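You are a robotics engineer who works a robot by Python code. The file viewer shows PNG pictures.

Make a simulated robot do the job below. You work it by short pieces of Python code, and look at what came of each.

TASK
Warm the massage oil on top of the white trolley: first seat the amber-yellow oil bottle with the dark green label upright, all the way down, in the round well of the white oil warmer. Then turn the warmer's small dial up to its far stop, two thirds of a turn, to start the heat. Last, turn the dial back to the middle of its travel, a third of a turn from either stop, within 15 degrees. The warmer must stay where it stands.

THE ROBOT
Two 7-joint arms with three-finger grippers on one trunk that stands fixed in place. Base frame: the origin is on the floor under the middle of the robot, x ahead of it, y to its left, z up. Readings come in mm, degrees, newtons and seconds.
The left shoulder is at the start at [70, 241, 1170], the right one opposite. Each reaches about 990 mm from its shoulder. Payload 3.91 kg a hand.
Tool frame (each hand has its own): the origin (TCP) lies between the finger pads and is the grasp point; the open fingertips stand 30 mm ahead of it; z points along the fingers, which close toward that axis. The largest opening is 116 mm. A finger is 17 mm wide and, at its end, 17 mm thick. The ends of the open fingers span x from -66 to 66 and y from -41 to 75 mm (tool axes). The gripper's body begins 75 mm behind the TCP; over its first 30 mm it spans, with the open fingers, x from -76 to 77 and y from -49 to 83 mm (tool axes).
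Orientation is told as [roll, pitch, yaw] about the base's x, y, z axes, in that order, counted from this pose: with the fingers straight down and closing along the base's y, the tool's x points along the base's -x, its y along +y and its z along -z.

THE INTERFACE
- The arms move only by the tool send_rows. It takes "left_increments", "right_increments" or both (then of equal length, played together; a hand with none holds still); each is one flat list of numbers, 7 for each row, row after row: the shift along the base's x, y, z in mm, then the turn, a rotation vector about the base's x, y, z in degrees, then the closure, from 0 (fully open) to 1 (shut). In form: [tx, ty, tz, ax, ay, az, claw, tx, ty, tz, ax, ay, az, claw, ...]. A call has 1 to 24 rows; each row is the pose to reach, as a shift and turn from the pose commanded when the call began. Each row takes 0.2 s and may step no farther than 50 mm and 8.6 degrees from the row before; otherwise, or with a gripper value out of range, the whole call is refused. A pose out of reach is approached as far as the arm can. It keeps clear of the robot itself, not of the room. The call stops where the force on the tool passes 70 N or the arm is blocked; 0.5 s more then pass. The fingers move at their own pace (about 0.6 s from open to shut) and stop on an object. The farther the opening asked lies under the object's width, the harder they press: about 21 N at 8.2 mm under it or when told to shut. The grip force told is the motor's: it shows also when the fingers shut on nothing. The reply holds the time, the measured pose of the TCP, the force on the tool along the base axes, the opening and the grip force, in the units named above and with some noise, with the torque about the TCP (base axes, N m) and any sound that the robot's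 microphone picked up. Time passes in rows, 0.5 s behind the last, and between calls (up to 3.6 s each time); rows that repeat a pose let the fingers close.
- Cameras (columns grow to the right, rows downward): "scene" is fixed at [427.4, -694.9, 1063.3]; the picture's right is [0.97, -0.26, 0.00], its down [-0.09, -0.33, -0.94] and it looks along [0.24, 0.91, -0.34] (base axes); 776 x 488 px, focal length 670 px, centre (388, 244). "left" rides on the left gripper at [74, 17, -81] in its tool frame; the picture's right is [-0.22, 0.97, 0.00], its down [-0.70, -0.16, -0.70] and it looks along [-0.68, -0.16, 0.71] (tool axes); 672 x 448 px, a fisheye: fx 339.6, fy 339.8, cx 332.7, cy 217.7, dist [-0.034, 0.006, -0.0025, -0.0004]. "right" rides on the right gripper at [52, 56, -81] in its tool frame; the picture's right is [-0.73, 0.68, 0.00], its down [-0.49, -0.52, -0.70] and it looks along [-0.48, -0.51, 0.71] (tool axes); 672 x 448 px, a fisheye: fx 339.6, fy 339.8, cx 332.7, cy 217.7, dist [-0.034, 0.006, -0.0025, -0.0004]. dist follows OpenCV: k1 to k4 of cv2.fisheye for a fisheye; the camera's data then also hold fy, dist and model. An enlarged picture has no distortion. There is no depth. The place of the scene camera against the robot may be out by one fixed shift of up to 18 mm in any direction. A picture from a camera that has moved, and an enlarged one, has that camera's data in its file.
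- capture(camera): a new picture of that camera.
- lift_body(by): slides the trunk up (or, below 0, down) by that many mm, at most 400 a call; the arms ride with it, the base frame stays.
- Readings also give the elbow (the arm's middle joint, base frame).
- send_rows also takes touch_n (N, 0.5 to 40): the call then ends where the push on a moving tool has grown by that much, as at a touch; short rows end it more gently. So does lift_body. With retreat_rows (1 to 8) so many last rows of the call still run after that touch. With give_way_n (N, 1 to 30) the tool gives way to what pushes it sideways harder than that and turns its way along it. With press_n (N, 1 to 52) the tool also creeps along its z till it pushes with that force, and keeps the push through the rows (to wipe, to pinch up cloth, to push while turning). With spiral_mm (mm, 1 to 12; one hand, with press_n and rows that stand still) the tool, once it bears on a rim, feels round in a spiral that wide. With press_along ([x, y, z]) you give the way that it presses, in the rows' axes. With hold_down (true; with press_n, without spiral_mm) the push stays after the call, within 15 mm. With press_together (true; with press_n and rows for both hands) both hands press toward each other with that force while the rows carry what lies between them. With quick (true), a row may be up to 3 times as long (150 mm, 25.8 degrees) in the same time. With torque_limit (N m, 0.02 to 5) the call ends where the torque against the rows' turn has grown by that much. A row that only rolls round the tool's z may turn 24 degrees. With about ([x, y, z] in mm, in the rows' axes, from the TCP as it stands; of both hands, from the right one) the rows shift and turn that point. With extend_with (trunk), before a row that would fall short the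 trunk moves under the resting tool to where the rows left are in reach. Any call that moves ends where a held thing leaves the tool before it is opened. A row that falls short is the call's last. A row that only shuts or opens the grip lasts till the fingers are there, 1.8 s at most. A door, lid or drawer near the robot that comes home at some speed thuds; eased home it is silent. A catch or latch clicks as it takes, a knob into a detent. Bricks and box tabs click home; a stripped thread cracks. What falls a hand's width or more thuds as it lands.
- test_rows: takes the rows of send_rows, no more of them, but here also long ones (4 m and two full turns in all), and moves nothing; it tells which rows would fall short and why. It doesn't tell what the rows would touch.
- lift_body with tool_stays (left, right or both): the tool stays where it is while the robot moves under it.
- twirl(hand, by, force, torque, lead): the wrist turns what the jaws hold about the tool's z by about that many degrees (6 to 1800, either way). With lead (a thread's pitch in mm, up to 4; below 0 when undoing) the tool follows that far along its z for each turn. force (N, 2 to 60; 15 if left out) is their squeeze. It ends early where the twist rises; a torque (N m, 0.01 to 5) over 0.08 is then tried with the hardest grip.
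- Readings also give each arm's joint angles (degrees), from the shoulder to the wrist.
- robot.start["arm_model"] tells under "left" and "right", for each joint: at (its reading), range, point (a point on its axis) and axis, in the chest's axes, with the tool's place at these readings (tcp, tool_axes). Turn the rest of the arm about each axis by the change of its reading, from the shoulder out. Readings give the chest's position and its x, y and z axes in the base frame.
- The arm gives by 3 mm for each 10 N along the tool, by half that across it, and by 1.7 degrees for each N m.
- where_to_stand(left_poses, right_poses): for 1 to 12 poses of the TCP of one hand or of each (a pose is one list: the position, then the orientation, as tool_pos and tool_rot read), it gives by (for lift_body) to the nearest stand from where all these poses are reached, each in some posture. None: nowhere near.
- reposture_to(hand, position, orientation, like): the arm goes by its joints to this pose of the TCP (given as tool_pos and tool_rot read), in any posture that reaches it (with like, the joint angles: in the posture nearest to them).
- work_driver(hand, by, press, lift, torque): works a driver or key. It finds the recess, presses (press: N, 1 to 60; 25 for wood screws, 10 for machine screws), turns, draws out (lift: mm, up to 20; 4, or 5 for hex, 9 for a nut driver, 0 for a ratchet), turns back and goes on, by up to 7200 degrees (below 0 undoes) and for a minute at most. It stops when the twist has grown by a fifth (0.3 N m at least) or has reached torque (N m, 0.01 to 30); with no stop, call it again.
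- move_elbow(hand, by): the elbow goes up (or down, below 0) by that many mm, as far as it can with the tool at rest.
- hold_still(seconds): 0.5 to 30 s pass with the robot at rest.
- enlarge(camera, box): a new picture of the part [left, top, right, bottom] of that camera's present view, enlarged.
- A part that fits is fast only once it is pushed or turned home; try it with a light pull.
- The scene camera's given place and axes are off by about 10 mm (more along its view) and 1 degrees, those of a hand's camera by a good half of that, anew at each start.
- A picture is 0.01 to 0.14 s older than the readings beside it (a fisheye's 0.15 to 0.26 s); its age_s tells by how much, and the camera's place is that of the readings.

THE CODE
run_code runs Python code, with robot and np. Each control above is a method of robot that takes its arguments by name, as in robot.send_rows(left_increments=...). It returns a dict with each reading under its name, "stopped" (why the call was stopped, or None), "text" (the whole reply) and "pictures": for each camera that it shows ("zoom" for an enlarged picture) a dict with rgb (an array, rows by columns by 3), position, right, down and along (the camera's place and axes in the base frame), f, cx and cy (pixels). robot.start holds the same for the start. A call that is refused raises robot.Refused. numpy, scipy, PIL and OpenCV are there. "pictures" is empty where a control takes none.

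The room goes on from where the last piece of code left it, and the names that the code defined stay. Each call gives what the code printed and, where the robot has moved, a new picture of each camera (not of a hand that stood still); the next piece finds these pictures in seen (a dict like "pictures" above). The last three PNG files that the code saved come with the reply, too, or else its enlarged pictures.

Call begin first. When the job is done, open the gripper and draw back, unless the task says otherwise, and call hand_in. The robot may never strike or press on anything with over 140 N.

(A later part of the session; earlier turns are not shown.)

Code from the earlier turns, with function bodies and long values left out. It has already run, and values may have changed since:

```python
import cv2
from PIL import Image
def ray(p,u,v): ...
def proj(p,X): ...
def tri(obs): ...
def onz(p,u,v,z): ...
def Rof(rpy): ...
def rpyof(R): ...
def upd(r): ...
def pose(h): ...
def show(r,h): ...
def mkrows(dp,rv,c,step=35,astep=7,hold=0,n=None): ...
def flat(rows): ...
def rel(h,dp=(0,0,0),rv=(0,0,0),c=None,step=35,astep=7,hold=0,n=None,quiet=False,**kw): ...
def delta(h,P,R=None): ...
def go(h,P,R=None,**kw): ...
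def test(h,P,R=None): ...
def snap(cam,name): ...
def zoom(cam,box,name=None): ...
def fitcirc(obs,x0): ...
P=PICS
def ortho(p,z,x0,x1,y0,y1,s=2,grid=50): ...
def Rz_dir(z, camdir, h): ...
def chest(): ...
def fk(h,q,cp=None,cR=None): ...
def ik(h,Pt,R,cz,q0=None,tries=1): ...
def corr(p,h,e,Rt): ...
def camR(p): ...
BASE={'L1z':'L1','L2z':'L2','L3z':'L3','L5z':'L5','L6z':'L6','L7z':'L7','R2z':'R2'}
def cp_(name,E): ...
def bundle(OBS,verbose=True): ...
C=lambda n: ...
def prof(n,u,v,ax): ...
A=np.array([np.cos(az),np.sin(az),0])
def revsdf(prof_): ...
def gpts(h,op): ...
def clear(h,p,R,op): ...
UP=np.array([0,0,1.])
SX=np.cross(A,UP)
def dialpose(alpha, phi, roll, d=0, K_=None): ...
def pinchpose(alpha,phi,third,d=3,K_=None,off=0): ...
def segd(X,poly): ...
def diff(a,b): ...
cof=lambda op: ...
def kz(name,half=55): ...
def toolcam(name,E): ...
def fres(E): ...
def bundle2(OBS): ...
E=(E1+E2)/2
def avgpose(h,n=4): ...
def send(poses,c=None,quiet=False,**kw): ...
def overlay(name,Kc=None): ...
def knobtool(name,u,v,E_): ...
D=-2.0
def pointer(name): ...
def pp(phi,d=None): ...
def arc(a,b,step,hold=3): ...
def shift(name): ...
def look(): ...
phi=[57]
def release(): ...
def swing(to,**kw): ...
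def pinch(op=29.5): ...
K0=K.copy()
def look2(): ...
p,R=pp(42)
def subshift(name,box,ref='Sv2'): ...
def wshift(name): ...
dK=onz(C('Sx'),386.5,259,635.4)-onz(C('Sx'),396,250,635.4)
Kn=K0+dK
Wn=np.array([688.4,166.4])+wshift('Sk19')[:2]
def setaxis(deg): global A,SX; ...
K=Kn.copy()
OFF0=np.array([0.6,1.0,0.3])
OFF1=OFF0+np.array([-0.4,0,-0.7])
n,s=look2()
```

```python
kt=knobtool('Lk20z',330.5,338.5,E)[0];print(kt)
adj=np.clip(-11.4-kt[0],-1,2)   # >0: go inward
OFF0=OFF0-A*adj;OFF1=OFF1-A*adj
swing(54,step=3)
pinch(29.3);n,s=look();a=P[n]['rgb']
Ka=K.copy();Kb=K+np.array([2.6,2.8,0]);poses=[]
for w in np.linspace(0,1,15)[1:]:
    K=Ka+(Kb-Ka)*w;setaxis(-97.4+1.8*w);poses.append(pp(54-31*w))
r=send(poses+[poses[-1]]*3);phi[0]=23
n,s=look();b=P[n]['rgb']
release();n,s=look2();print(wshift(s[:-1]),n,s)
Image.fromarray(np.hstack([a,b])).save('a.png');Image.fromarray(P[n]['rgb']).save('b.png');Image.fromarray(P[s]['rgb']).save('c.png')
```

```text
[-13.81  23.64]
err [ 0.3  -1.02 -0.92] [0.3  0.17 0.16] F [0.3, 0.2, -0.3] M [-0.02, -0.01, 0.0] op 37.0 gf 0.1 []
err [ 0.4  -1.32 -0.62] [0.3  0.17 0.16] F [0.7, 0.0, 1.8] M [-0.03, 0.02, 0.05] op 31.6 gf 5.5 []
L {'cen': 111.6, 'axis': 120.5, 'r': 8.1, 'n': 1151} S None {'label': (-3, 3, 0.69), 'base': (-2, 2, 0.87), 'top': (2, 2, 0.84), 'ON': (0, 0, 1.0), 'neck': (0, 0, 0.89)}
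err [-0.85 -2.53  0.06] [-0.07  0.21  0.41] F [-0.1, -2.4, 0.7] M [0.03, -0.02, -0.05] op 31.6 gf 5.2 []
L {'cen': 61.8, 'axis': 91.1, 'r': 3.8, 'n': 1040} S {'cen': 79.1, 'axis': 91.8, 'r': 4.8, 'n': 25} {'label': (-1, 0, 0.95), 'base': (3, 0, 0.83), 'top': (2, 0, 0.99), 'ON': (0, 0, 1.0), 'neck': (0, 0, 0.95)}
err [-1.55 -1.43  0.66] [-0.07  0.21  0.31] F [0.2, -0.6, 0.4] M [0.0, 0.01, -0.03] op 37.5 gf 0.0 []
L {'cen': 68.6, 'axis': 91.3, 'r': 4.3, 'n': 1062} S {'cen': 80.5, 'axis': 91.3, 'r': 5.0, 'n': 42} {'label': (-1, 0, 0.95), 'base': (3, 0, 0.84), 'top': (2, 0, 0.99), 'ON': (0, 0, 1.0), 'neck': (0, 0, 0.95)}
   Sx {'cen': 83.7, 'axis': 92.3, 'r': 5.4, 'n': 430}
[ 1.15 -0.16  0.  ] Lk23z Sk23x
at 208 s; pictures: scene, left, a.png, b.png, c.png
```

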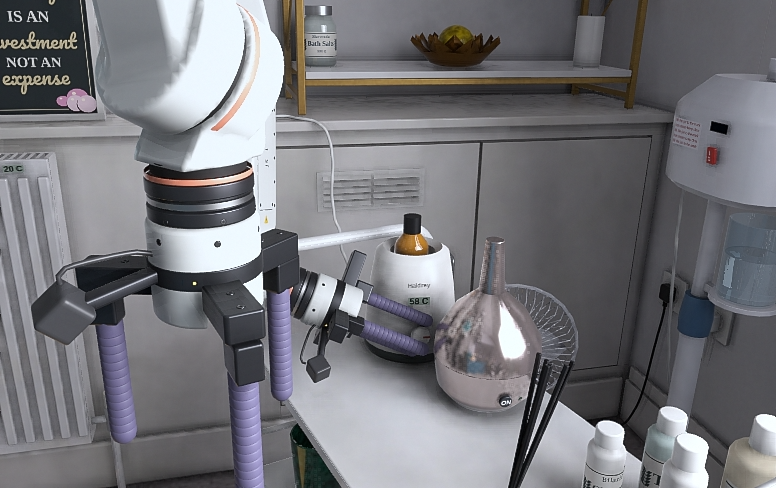

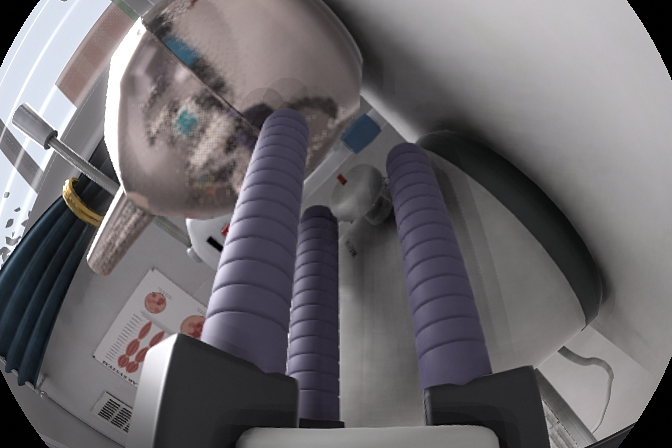

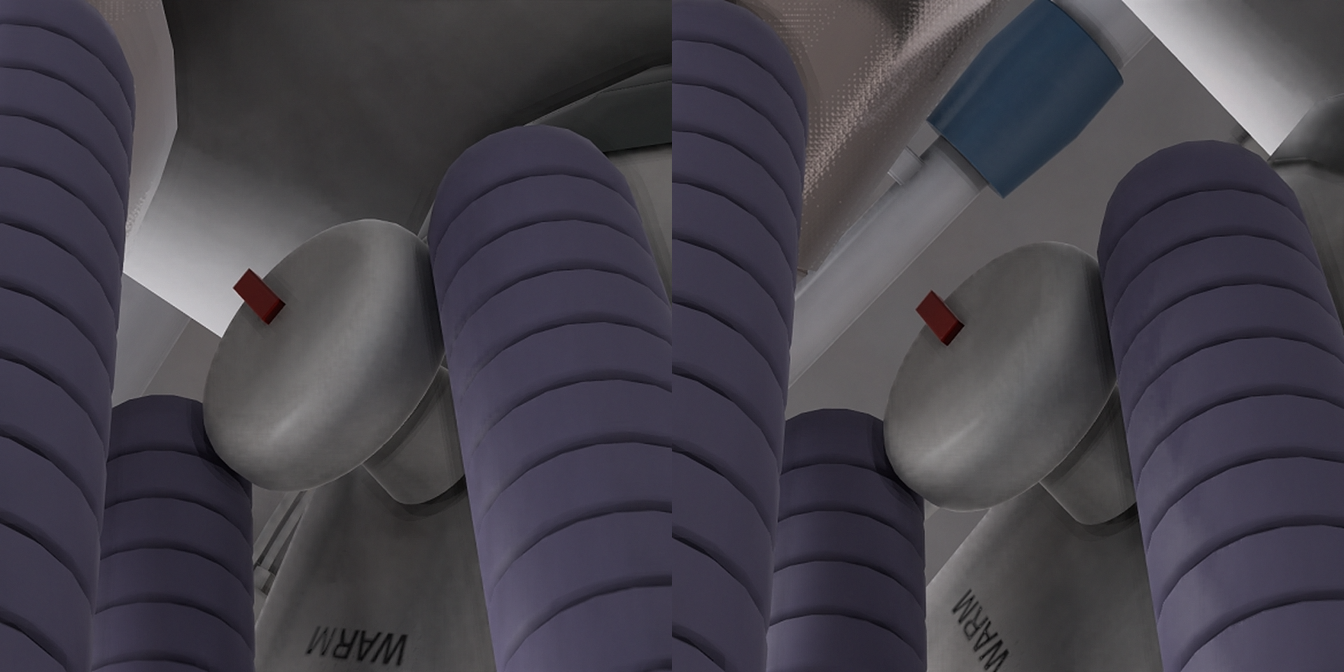

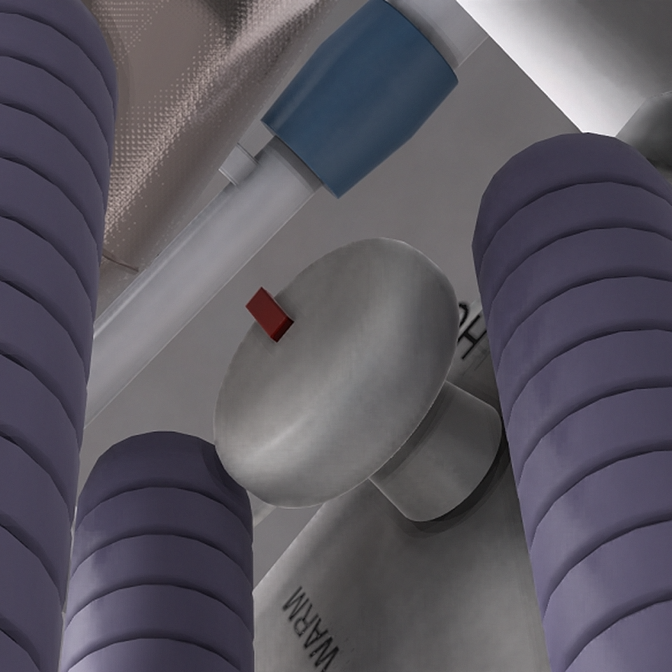

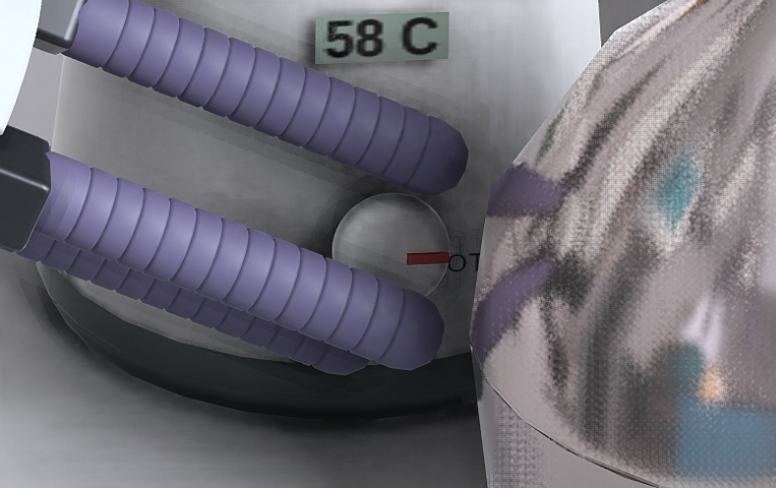

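```python
setaxis(-96.3);ims=[]
for i in range(2):
    swing(55,step=4);pinch(29.3);swing(23,step=2.5);n,s=look();ims.append(P[n]['rgb'])
    release();n,s=look2();print(wshift(s[:-1]))
Image.fromarray(np.hstack(ims)).save('a.png');Image.fromarray(P[s]['rgb']).save('c.png')
```

```text
err [-0.69 -0.98 -0.85] [0.19 0.24 0.35] F [0.2, 0.4, 0.0] M [-0.01, 0.02, 0.0] op 37.5 gf 0.1 []
err [-0.29 -0.48 -0.65] [0.19 0.24 0.35] F [1.3, -0.2, 0.1] M [0.01, -0.04, 0.01] op 31.9 gf 6.5 []
err [-2.46 -1.02  0.26] [0.3  0.04 0.21] F [1.1, 1.3, 1.0] M [0.15, -0.07, -0.04] op 31.6 gf 5.6 []
L {'cen': 49.4, 'axis': 61.9, 'r': 8.9, 'n': 1247} S {'cen': 36.8, 'axis': 59.0, 'r': 4.2, 'n': 30} {'label': (-3, 1, 0.82), 'base': (1, 1, 0.83), 'top': (1, 1, 0.98), 'ON': (0, 0, 1.0), 'neck': (0, 0, 0.95)}
err [-0.66 -1.22  0.36] [-0.28  0.21  0.16] F [0.4, -0.1, -0.5] M [0.01, -0.01, 0.01] op 37.4 gf 0.1 []
L {'cen': 55.1, 'axis': 61.4, 'r': 9.1, 'n': 1220} S {'cen': 39.3, 'axis': 59.8, 'r': 4.6, 'n': 41} {'label': (-3, 1, 0.8), 'base': (1, 1, 0.84), 'top': (1, 1, 0.98), 'ON': (0, 0, 1.0), 'neck': (0, 0, 0.95)}
   Sx {'cen': 44.6, 'axis': 60.1, 'r': 4.9, 'n': 435}
[ 0.29 -1.73  0.  ]
err [-1.09 -1.98  0.45] [ 0.25 -0.03  0.31] F [-0.6, -0.2, 0.0] M [0.03, -0.09, 0.07] op 37.4 gf 0.0 []
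err [-0.59 -1.98  0.15] [0.22 0.11 0.43] F [-0.2, -0.8, -0.4] M [0.03, 0.01, 0.03] op 31.4 gf 5.8 []
err [-0.86 -0.92  0.16] [-0.19  0.17  0.06] F [0.2, -0.1, 0.6] M [-0.03, 0.06, 0.0] op 31.4 gf 5.8 []
L {'cen': 11.0, 'axis': 23.0, 'r': 7.2, 'n': 1223} S {'cen': 19.5, 'axis': 31.9, 'r': 8.2, 'n': 39} {'label': (0, 0, 0.91), 'base': (3, 0, 0.82), 'top': (3, 0, 0.98), 'ON': (0, 0, 0.99), 'neck': (0, 0, 0.95)}
err [-0.96 -0.92  0.46] [-0.16  0.25  0.11] F [-0.3, 1.0, 0.7] M [-0.02, 0.05, 0.01] op 37.4 gf 0.1 []
L {'cen': 9.1, 'axis': 21.5, 'r': 7.2, 'n': 1529} S {'cen': 20.1, 'axis': 34.1, 'r': 8.3, 'n': 48} {'label': (0, 0, 0.95), 'base': (3, 0, 0.83), 'top': (3, 0, 0.98), 'ON': (0, 0, 1.0), 'neck': (0, 0, 0.95)}
   Sx {'cen': 21.6, 'axis': 31.7, 'r': 7.7, 'n': 449}
[ 1.52 -0.28  0.  ]
at 225 s; pictures: scene, a.png, c.png
```

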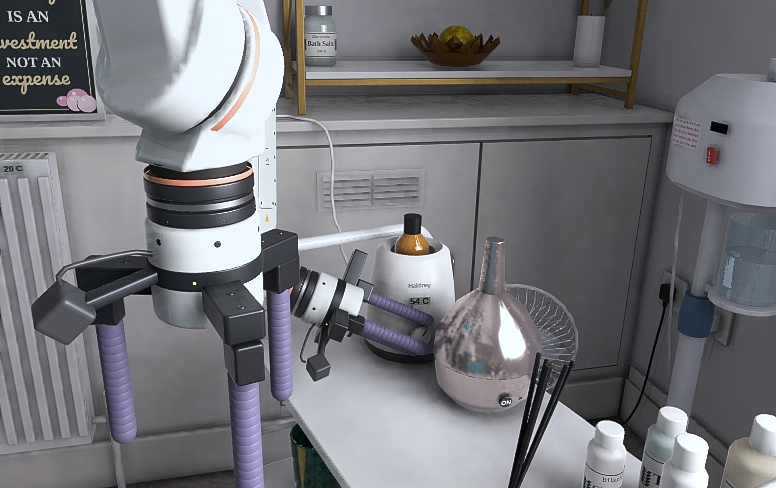

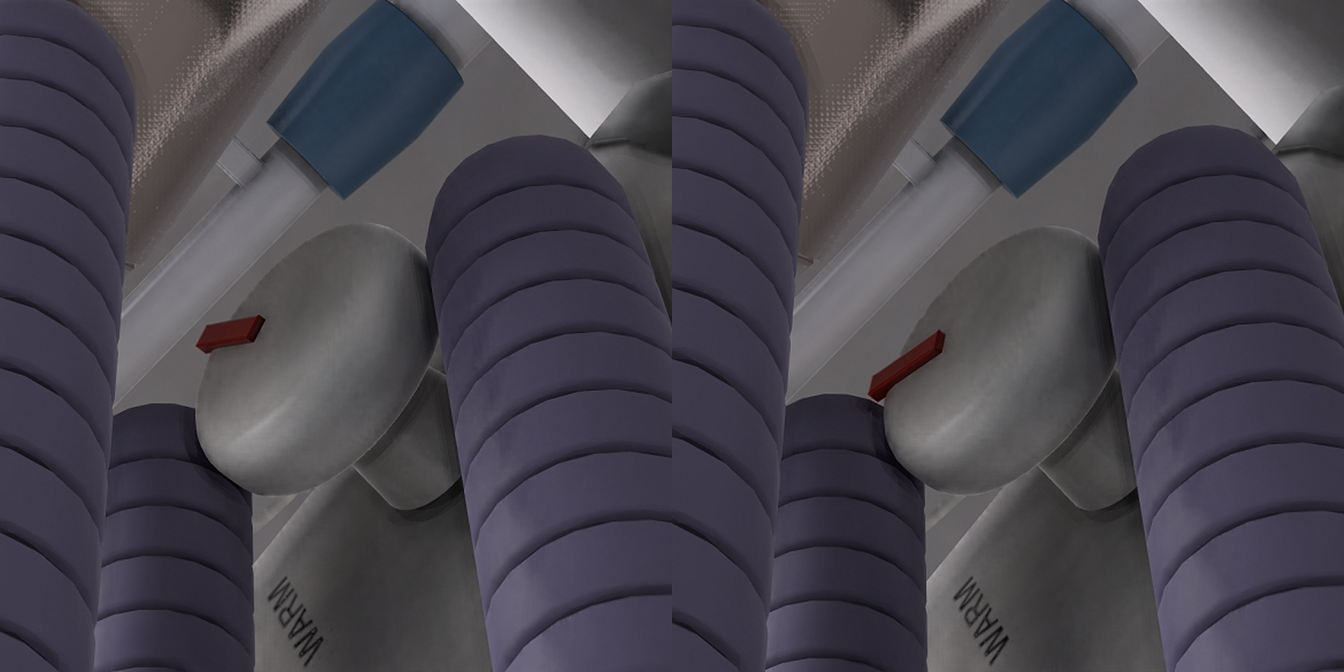

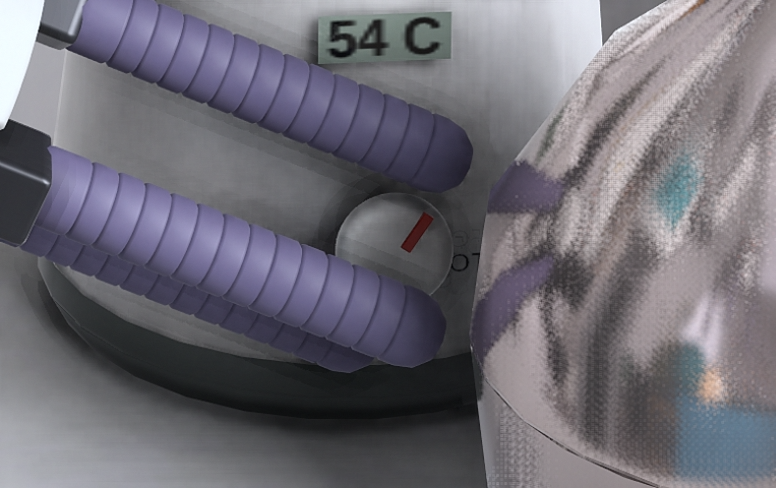

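```python
swing(55,step=4);pinch(29.3);swing(23,step=2.5)
release();n,s=look2();print(wshift(s[:-1]))
Image.fromarray(P[n]['rgb']).save('a.png');Image.fromarray(P[s]['rgb']).save('c.png')
```

```text
err [-0.59 -1.78  0.55] [ 0.03 -0.    0.19] F [-0.1, -0.3, -0.3] M [0.01, 0.02, 0.0] op 37.4 gf 0.1 []
err [-0.39 -1.78  0.65] [ 0.03 -0.    0.39] F [1.2, -0.2, 0.8] M [-0.06, -0.02, 0.07] op 31.6 gf 6.6 []
err [-1.06 -0.92  0.36] [-0.03 -0.21  0.34] F [-0.3, -0.2, 4.2] M [-0.06, -0.05, 0.02] op 31.3 gf 5.5 []
err [-1.36 -0.92 -0.04] [-0.06  0.21  0.21] F [0.2, 0.3, -0.2] M [0.03, 0.01, -0.01] op 37.4 gf 0.0 []
L {'cen': -12.7, 'axis': -19.8, 'r': 9.1, 'n': 1454} S {'cen': -9.1, 'axis': 3.8, 'r': 8.0, 'n': 53} {'label': (0, 1, 0.84), 'base': (4, 2, 0.83), 'top': (3, 1, 0.98), 'ON': (0, 0, 1.0), 'neck': (0, 0, 0.95)}
   Sx {'cen': -8.5, 'axis': 2.2, 'r': 7.6, 'n': 428}
[ 1.16 -2.3   0.  ]
at 233 s; pictures: scene, a.png, c.png
```

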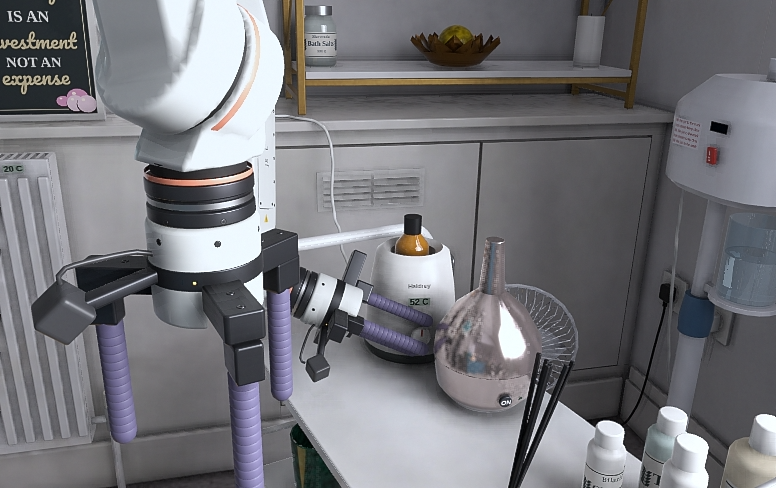

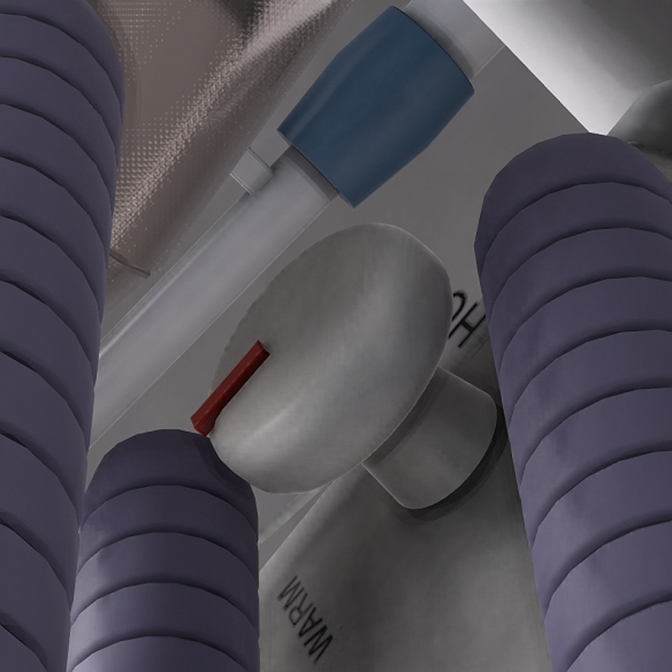

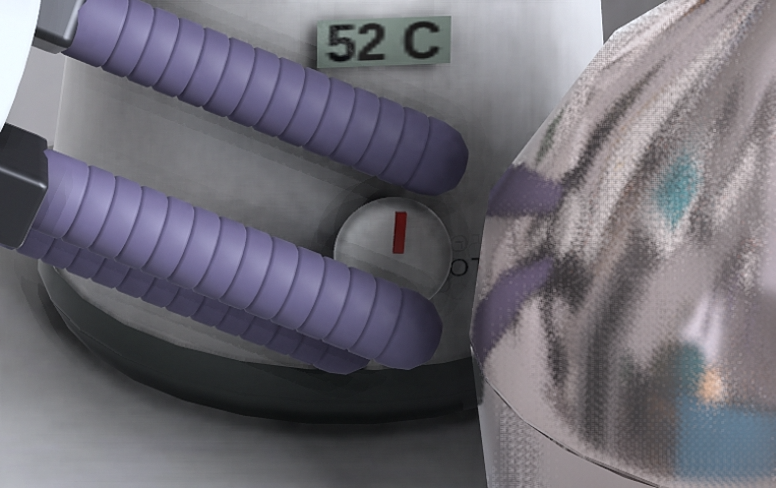

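```python
r=send([pp(23,d) for d in np.linspace(-4,-35,8)]+[pp(23,-35)],touch_n=3)
r=send([pp(f,-35-(f-23)) for f in np.linspace(26,45,7)]+[pp(45,d) for d in(-70,-85,-100,-110)])
r=go('left',[600,70,870],[0,0,10],step=20,astep=5)
r=go('left',[600,110,930],[0,15,0],c=0.0,step=20,hold=3)
snap('left','Lf');zoom('left',[250,110,520,310],'Lfz');BASE['Lfz']='Lf'
zoom('scene',[415,225,585,425],'Sf');BASE['Sf']='S';print(shift('Sf'),wshift('Sf'))
zoom('scene',[370,295,470,375],'Sfx');BASE['Sfx']='S';print(pointer('Sfx'))
zoom('right',[425,280,495,350],'Rfx');BASE['Rfx']='R2';print(pointer('Rfx'))
Image.fromarray(P['Lfz']['rgb']).save('a.png');Image.fromarray(P['Sf']['rgb']).save('b.png');Image.fromarray(P['Sfx']['rgb']).save('c.png')
```

```text
err [ 0.29 -2.16 -0.56] [-0.06  0.21  0.21] F [-0.3, 0.2, 0.1] M [-0.01, 0.0, 0.04] op 37.4 gf 0.0 []
err [ 0.02 -2.   -1.64] [ 0.15 -0.08  0.37] F [-0.5, 0.2, -0.6] M [-0.01, -0.01, 0.01] op 37.4 gf 0.0 []
left t 240.5 pos [599.8, 70.5, 872.1] rot [0.3, 0.1, 10.1] F [0.7, 0.4, -0.3] M [-0.02, -0.03, -0.01] open 37.4 gf 0.0 
   q [137.7, -13.9, 11.9, 96.7, 14.7, -45.5, 37.9] elb [334.2, 143.5, 1385.5] stop None
   > left joints allow a turn about the tool's z of: [270.0, -10.0]
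left t 242.0 pos [599.4, 109.0, 929.9] rot [-0.2, 15.2, 0.2] F [0.8, -0.7, -0.6] M [0.01, -0.02, 0.01] open 116.1 gf 0.0 
   q [135.6, -4.8, 12.9, 86.7, 18.9, -75.0, 35.6] elb [349.2, 204.5, 1381.7] stop None
   > left joints allow a turn about the tool's z of: [300.0, -60.0]
{'label': (0, 1, 0.85), 'base': (2, 1, 0.98), 'top': (3, 1, 0.98), 'ON': (0, 0, 1.0), 'neck': (0, 0, 1.0)} [ 1.17 -2.31  0.  ]
{'cen': -8.5, 'axis': 2.4, 'r': 7.6, 'n': 431}
{'cen': -30.4, 'axis': 0.0, 'r': 12.6, 'n': 560}
at 242 s; pictures: scene, left, a.png, b.png, c.png
```

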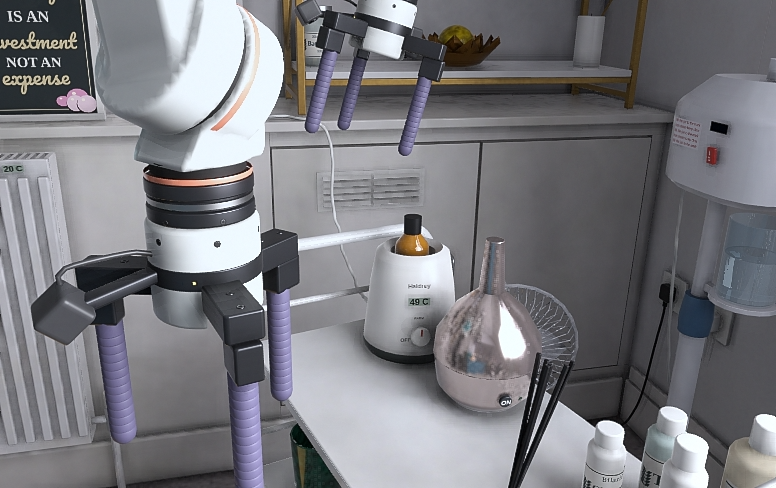

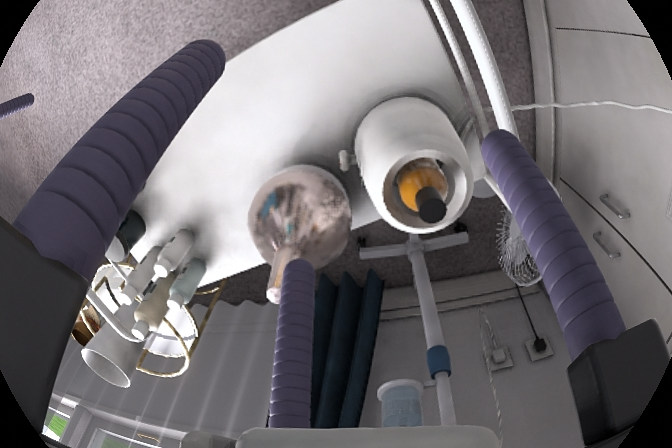

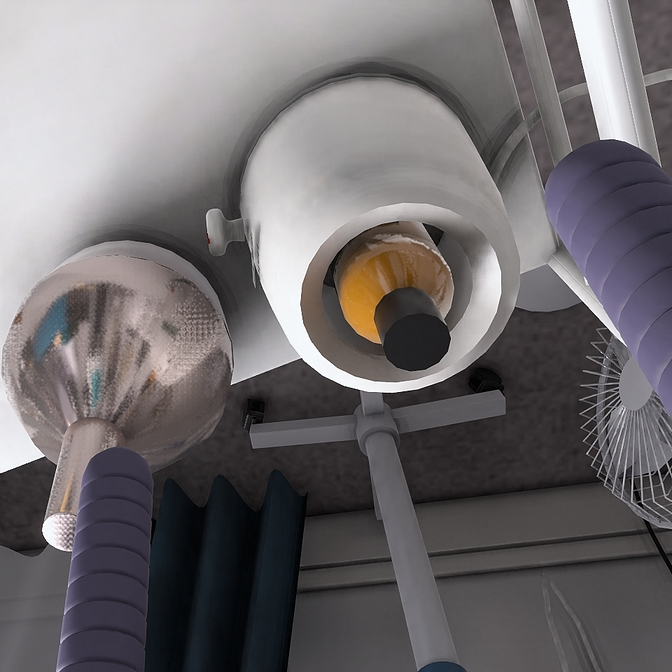

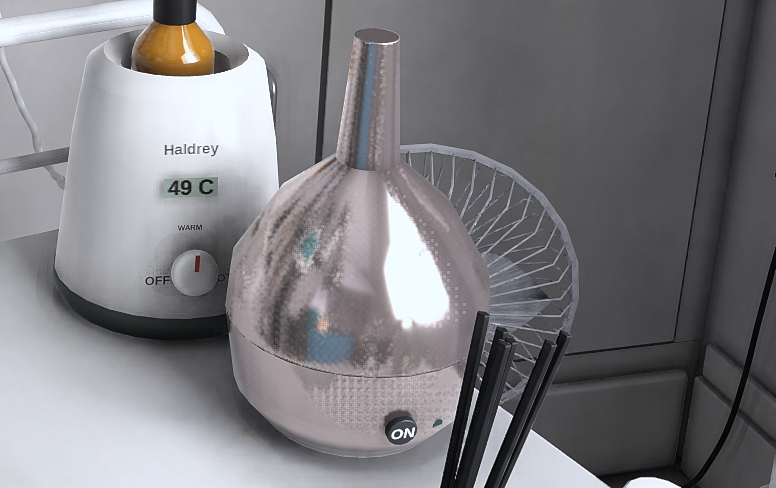

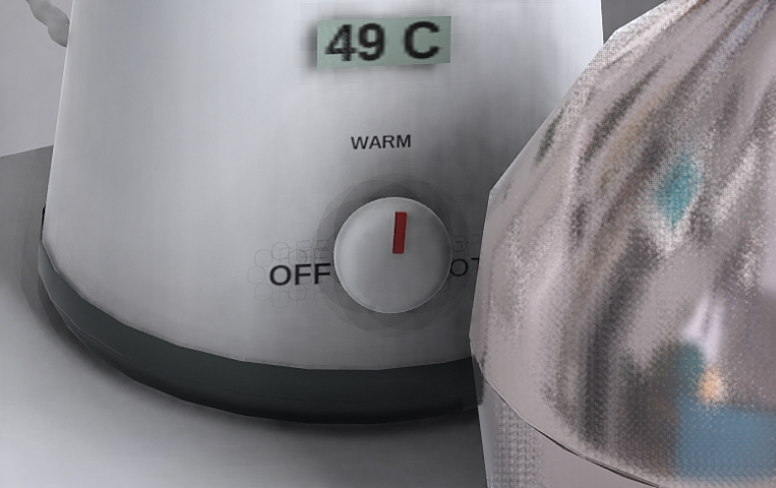

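```python
r=go('left',[530,200,950],[0,5,0],step=25,hold=1)
r=upd(robot.hold_still(seconds=3))
zoom('scene',[370,295,470,375],'Sfx');print(pointer('Sfx'))
```

```text
left t 243.5 pos [530.0, 200.4, 950.5] rot [-0.1, 5.2, -0.3] F [0.2, -0.5, -0.8] M [-0.02, 0.03, -0.03] open 116.1 gf 0.0 
   q [152.2, 2.0, 6.8, 112.0, 7.9, -53.2, 23.5] elb [272.4, 250.2, 1450.2] stop None
   > left joints allow a turn about the tool's z of: [300.0, -80.0]
{'cen': -8.6, 'axis': 2.4, 'r': 7.5, 'n': 430}
at 247 s; pictures: scene, left, 353_zoom.png
```

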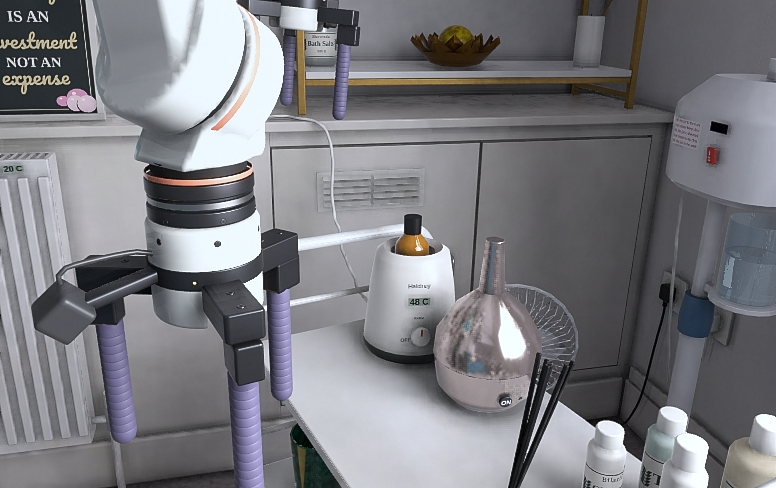

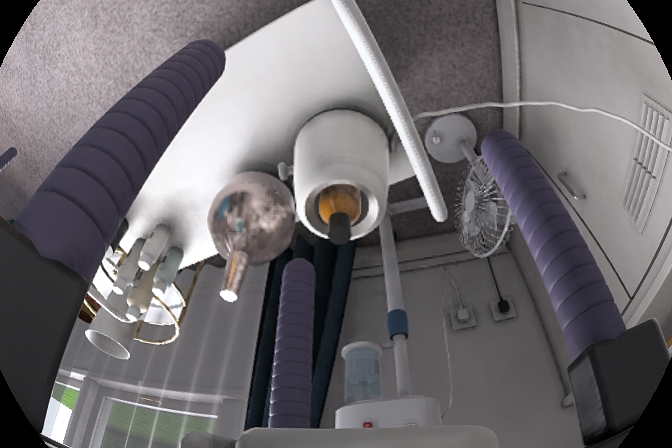

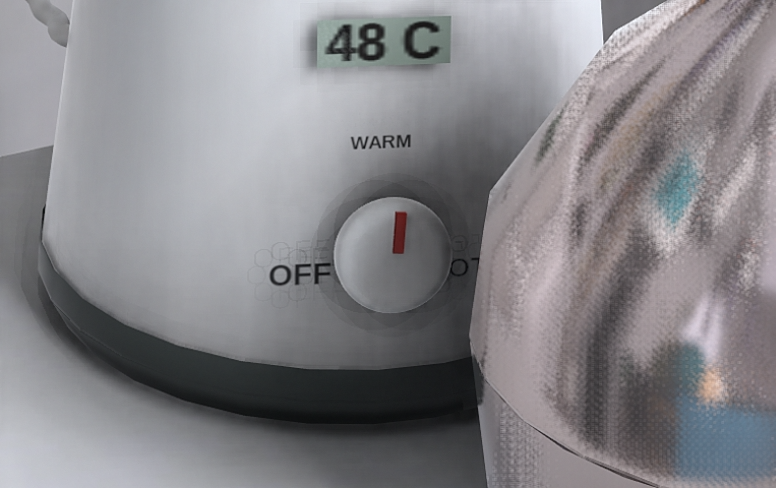

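Request:
hand_in()

```text
Handed in.
```

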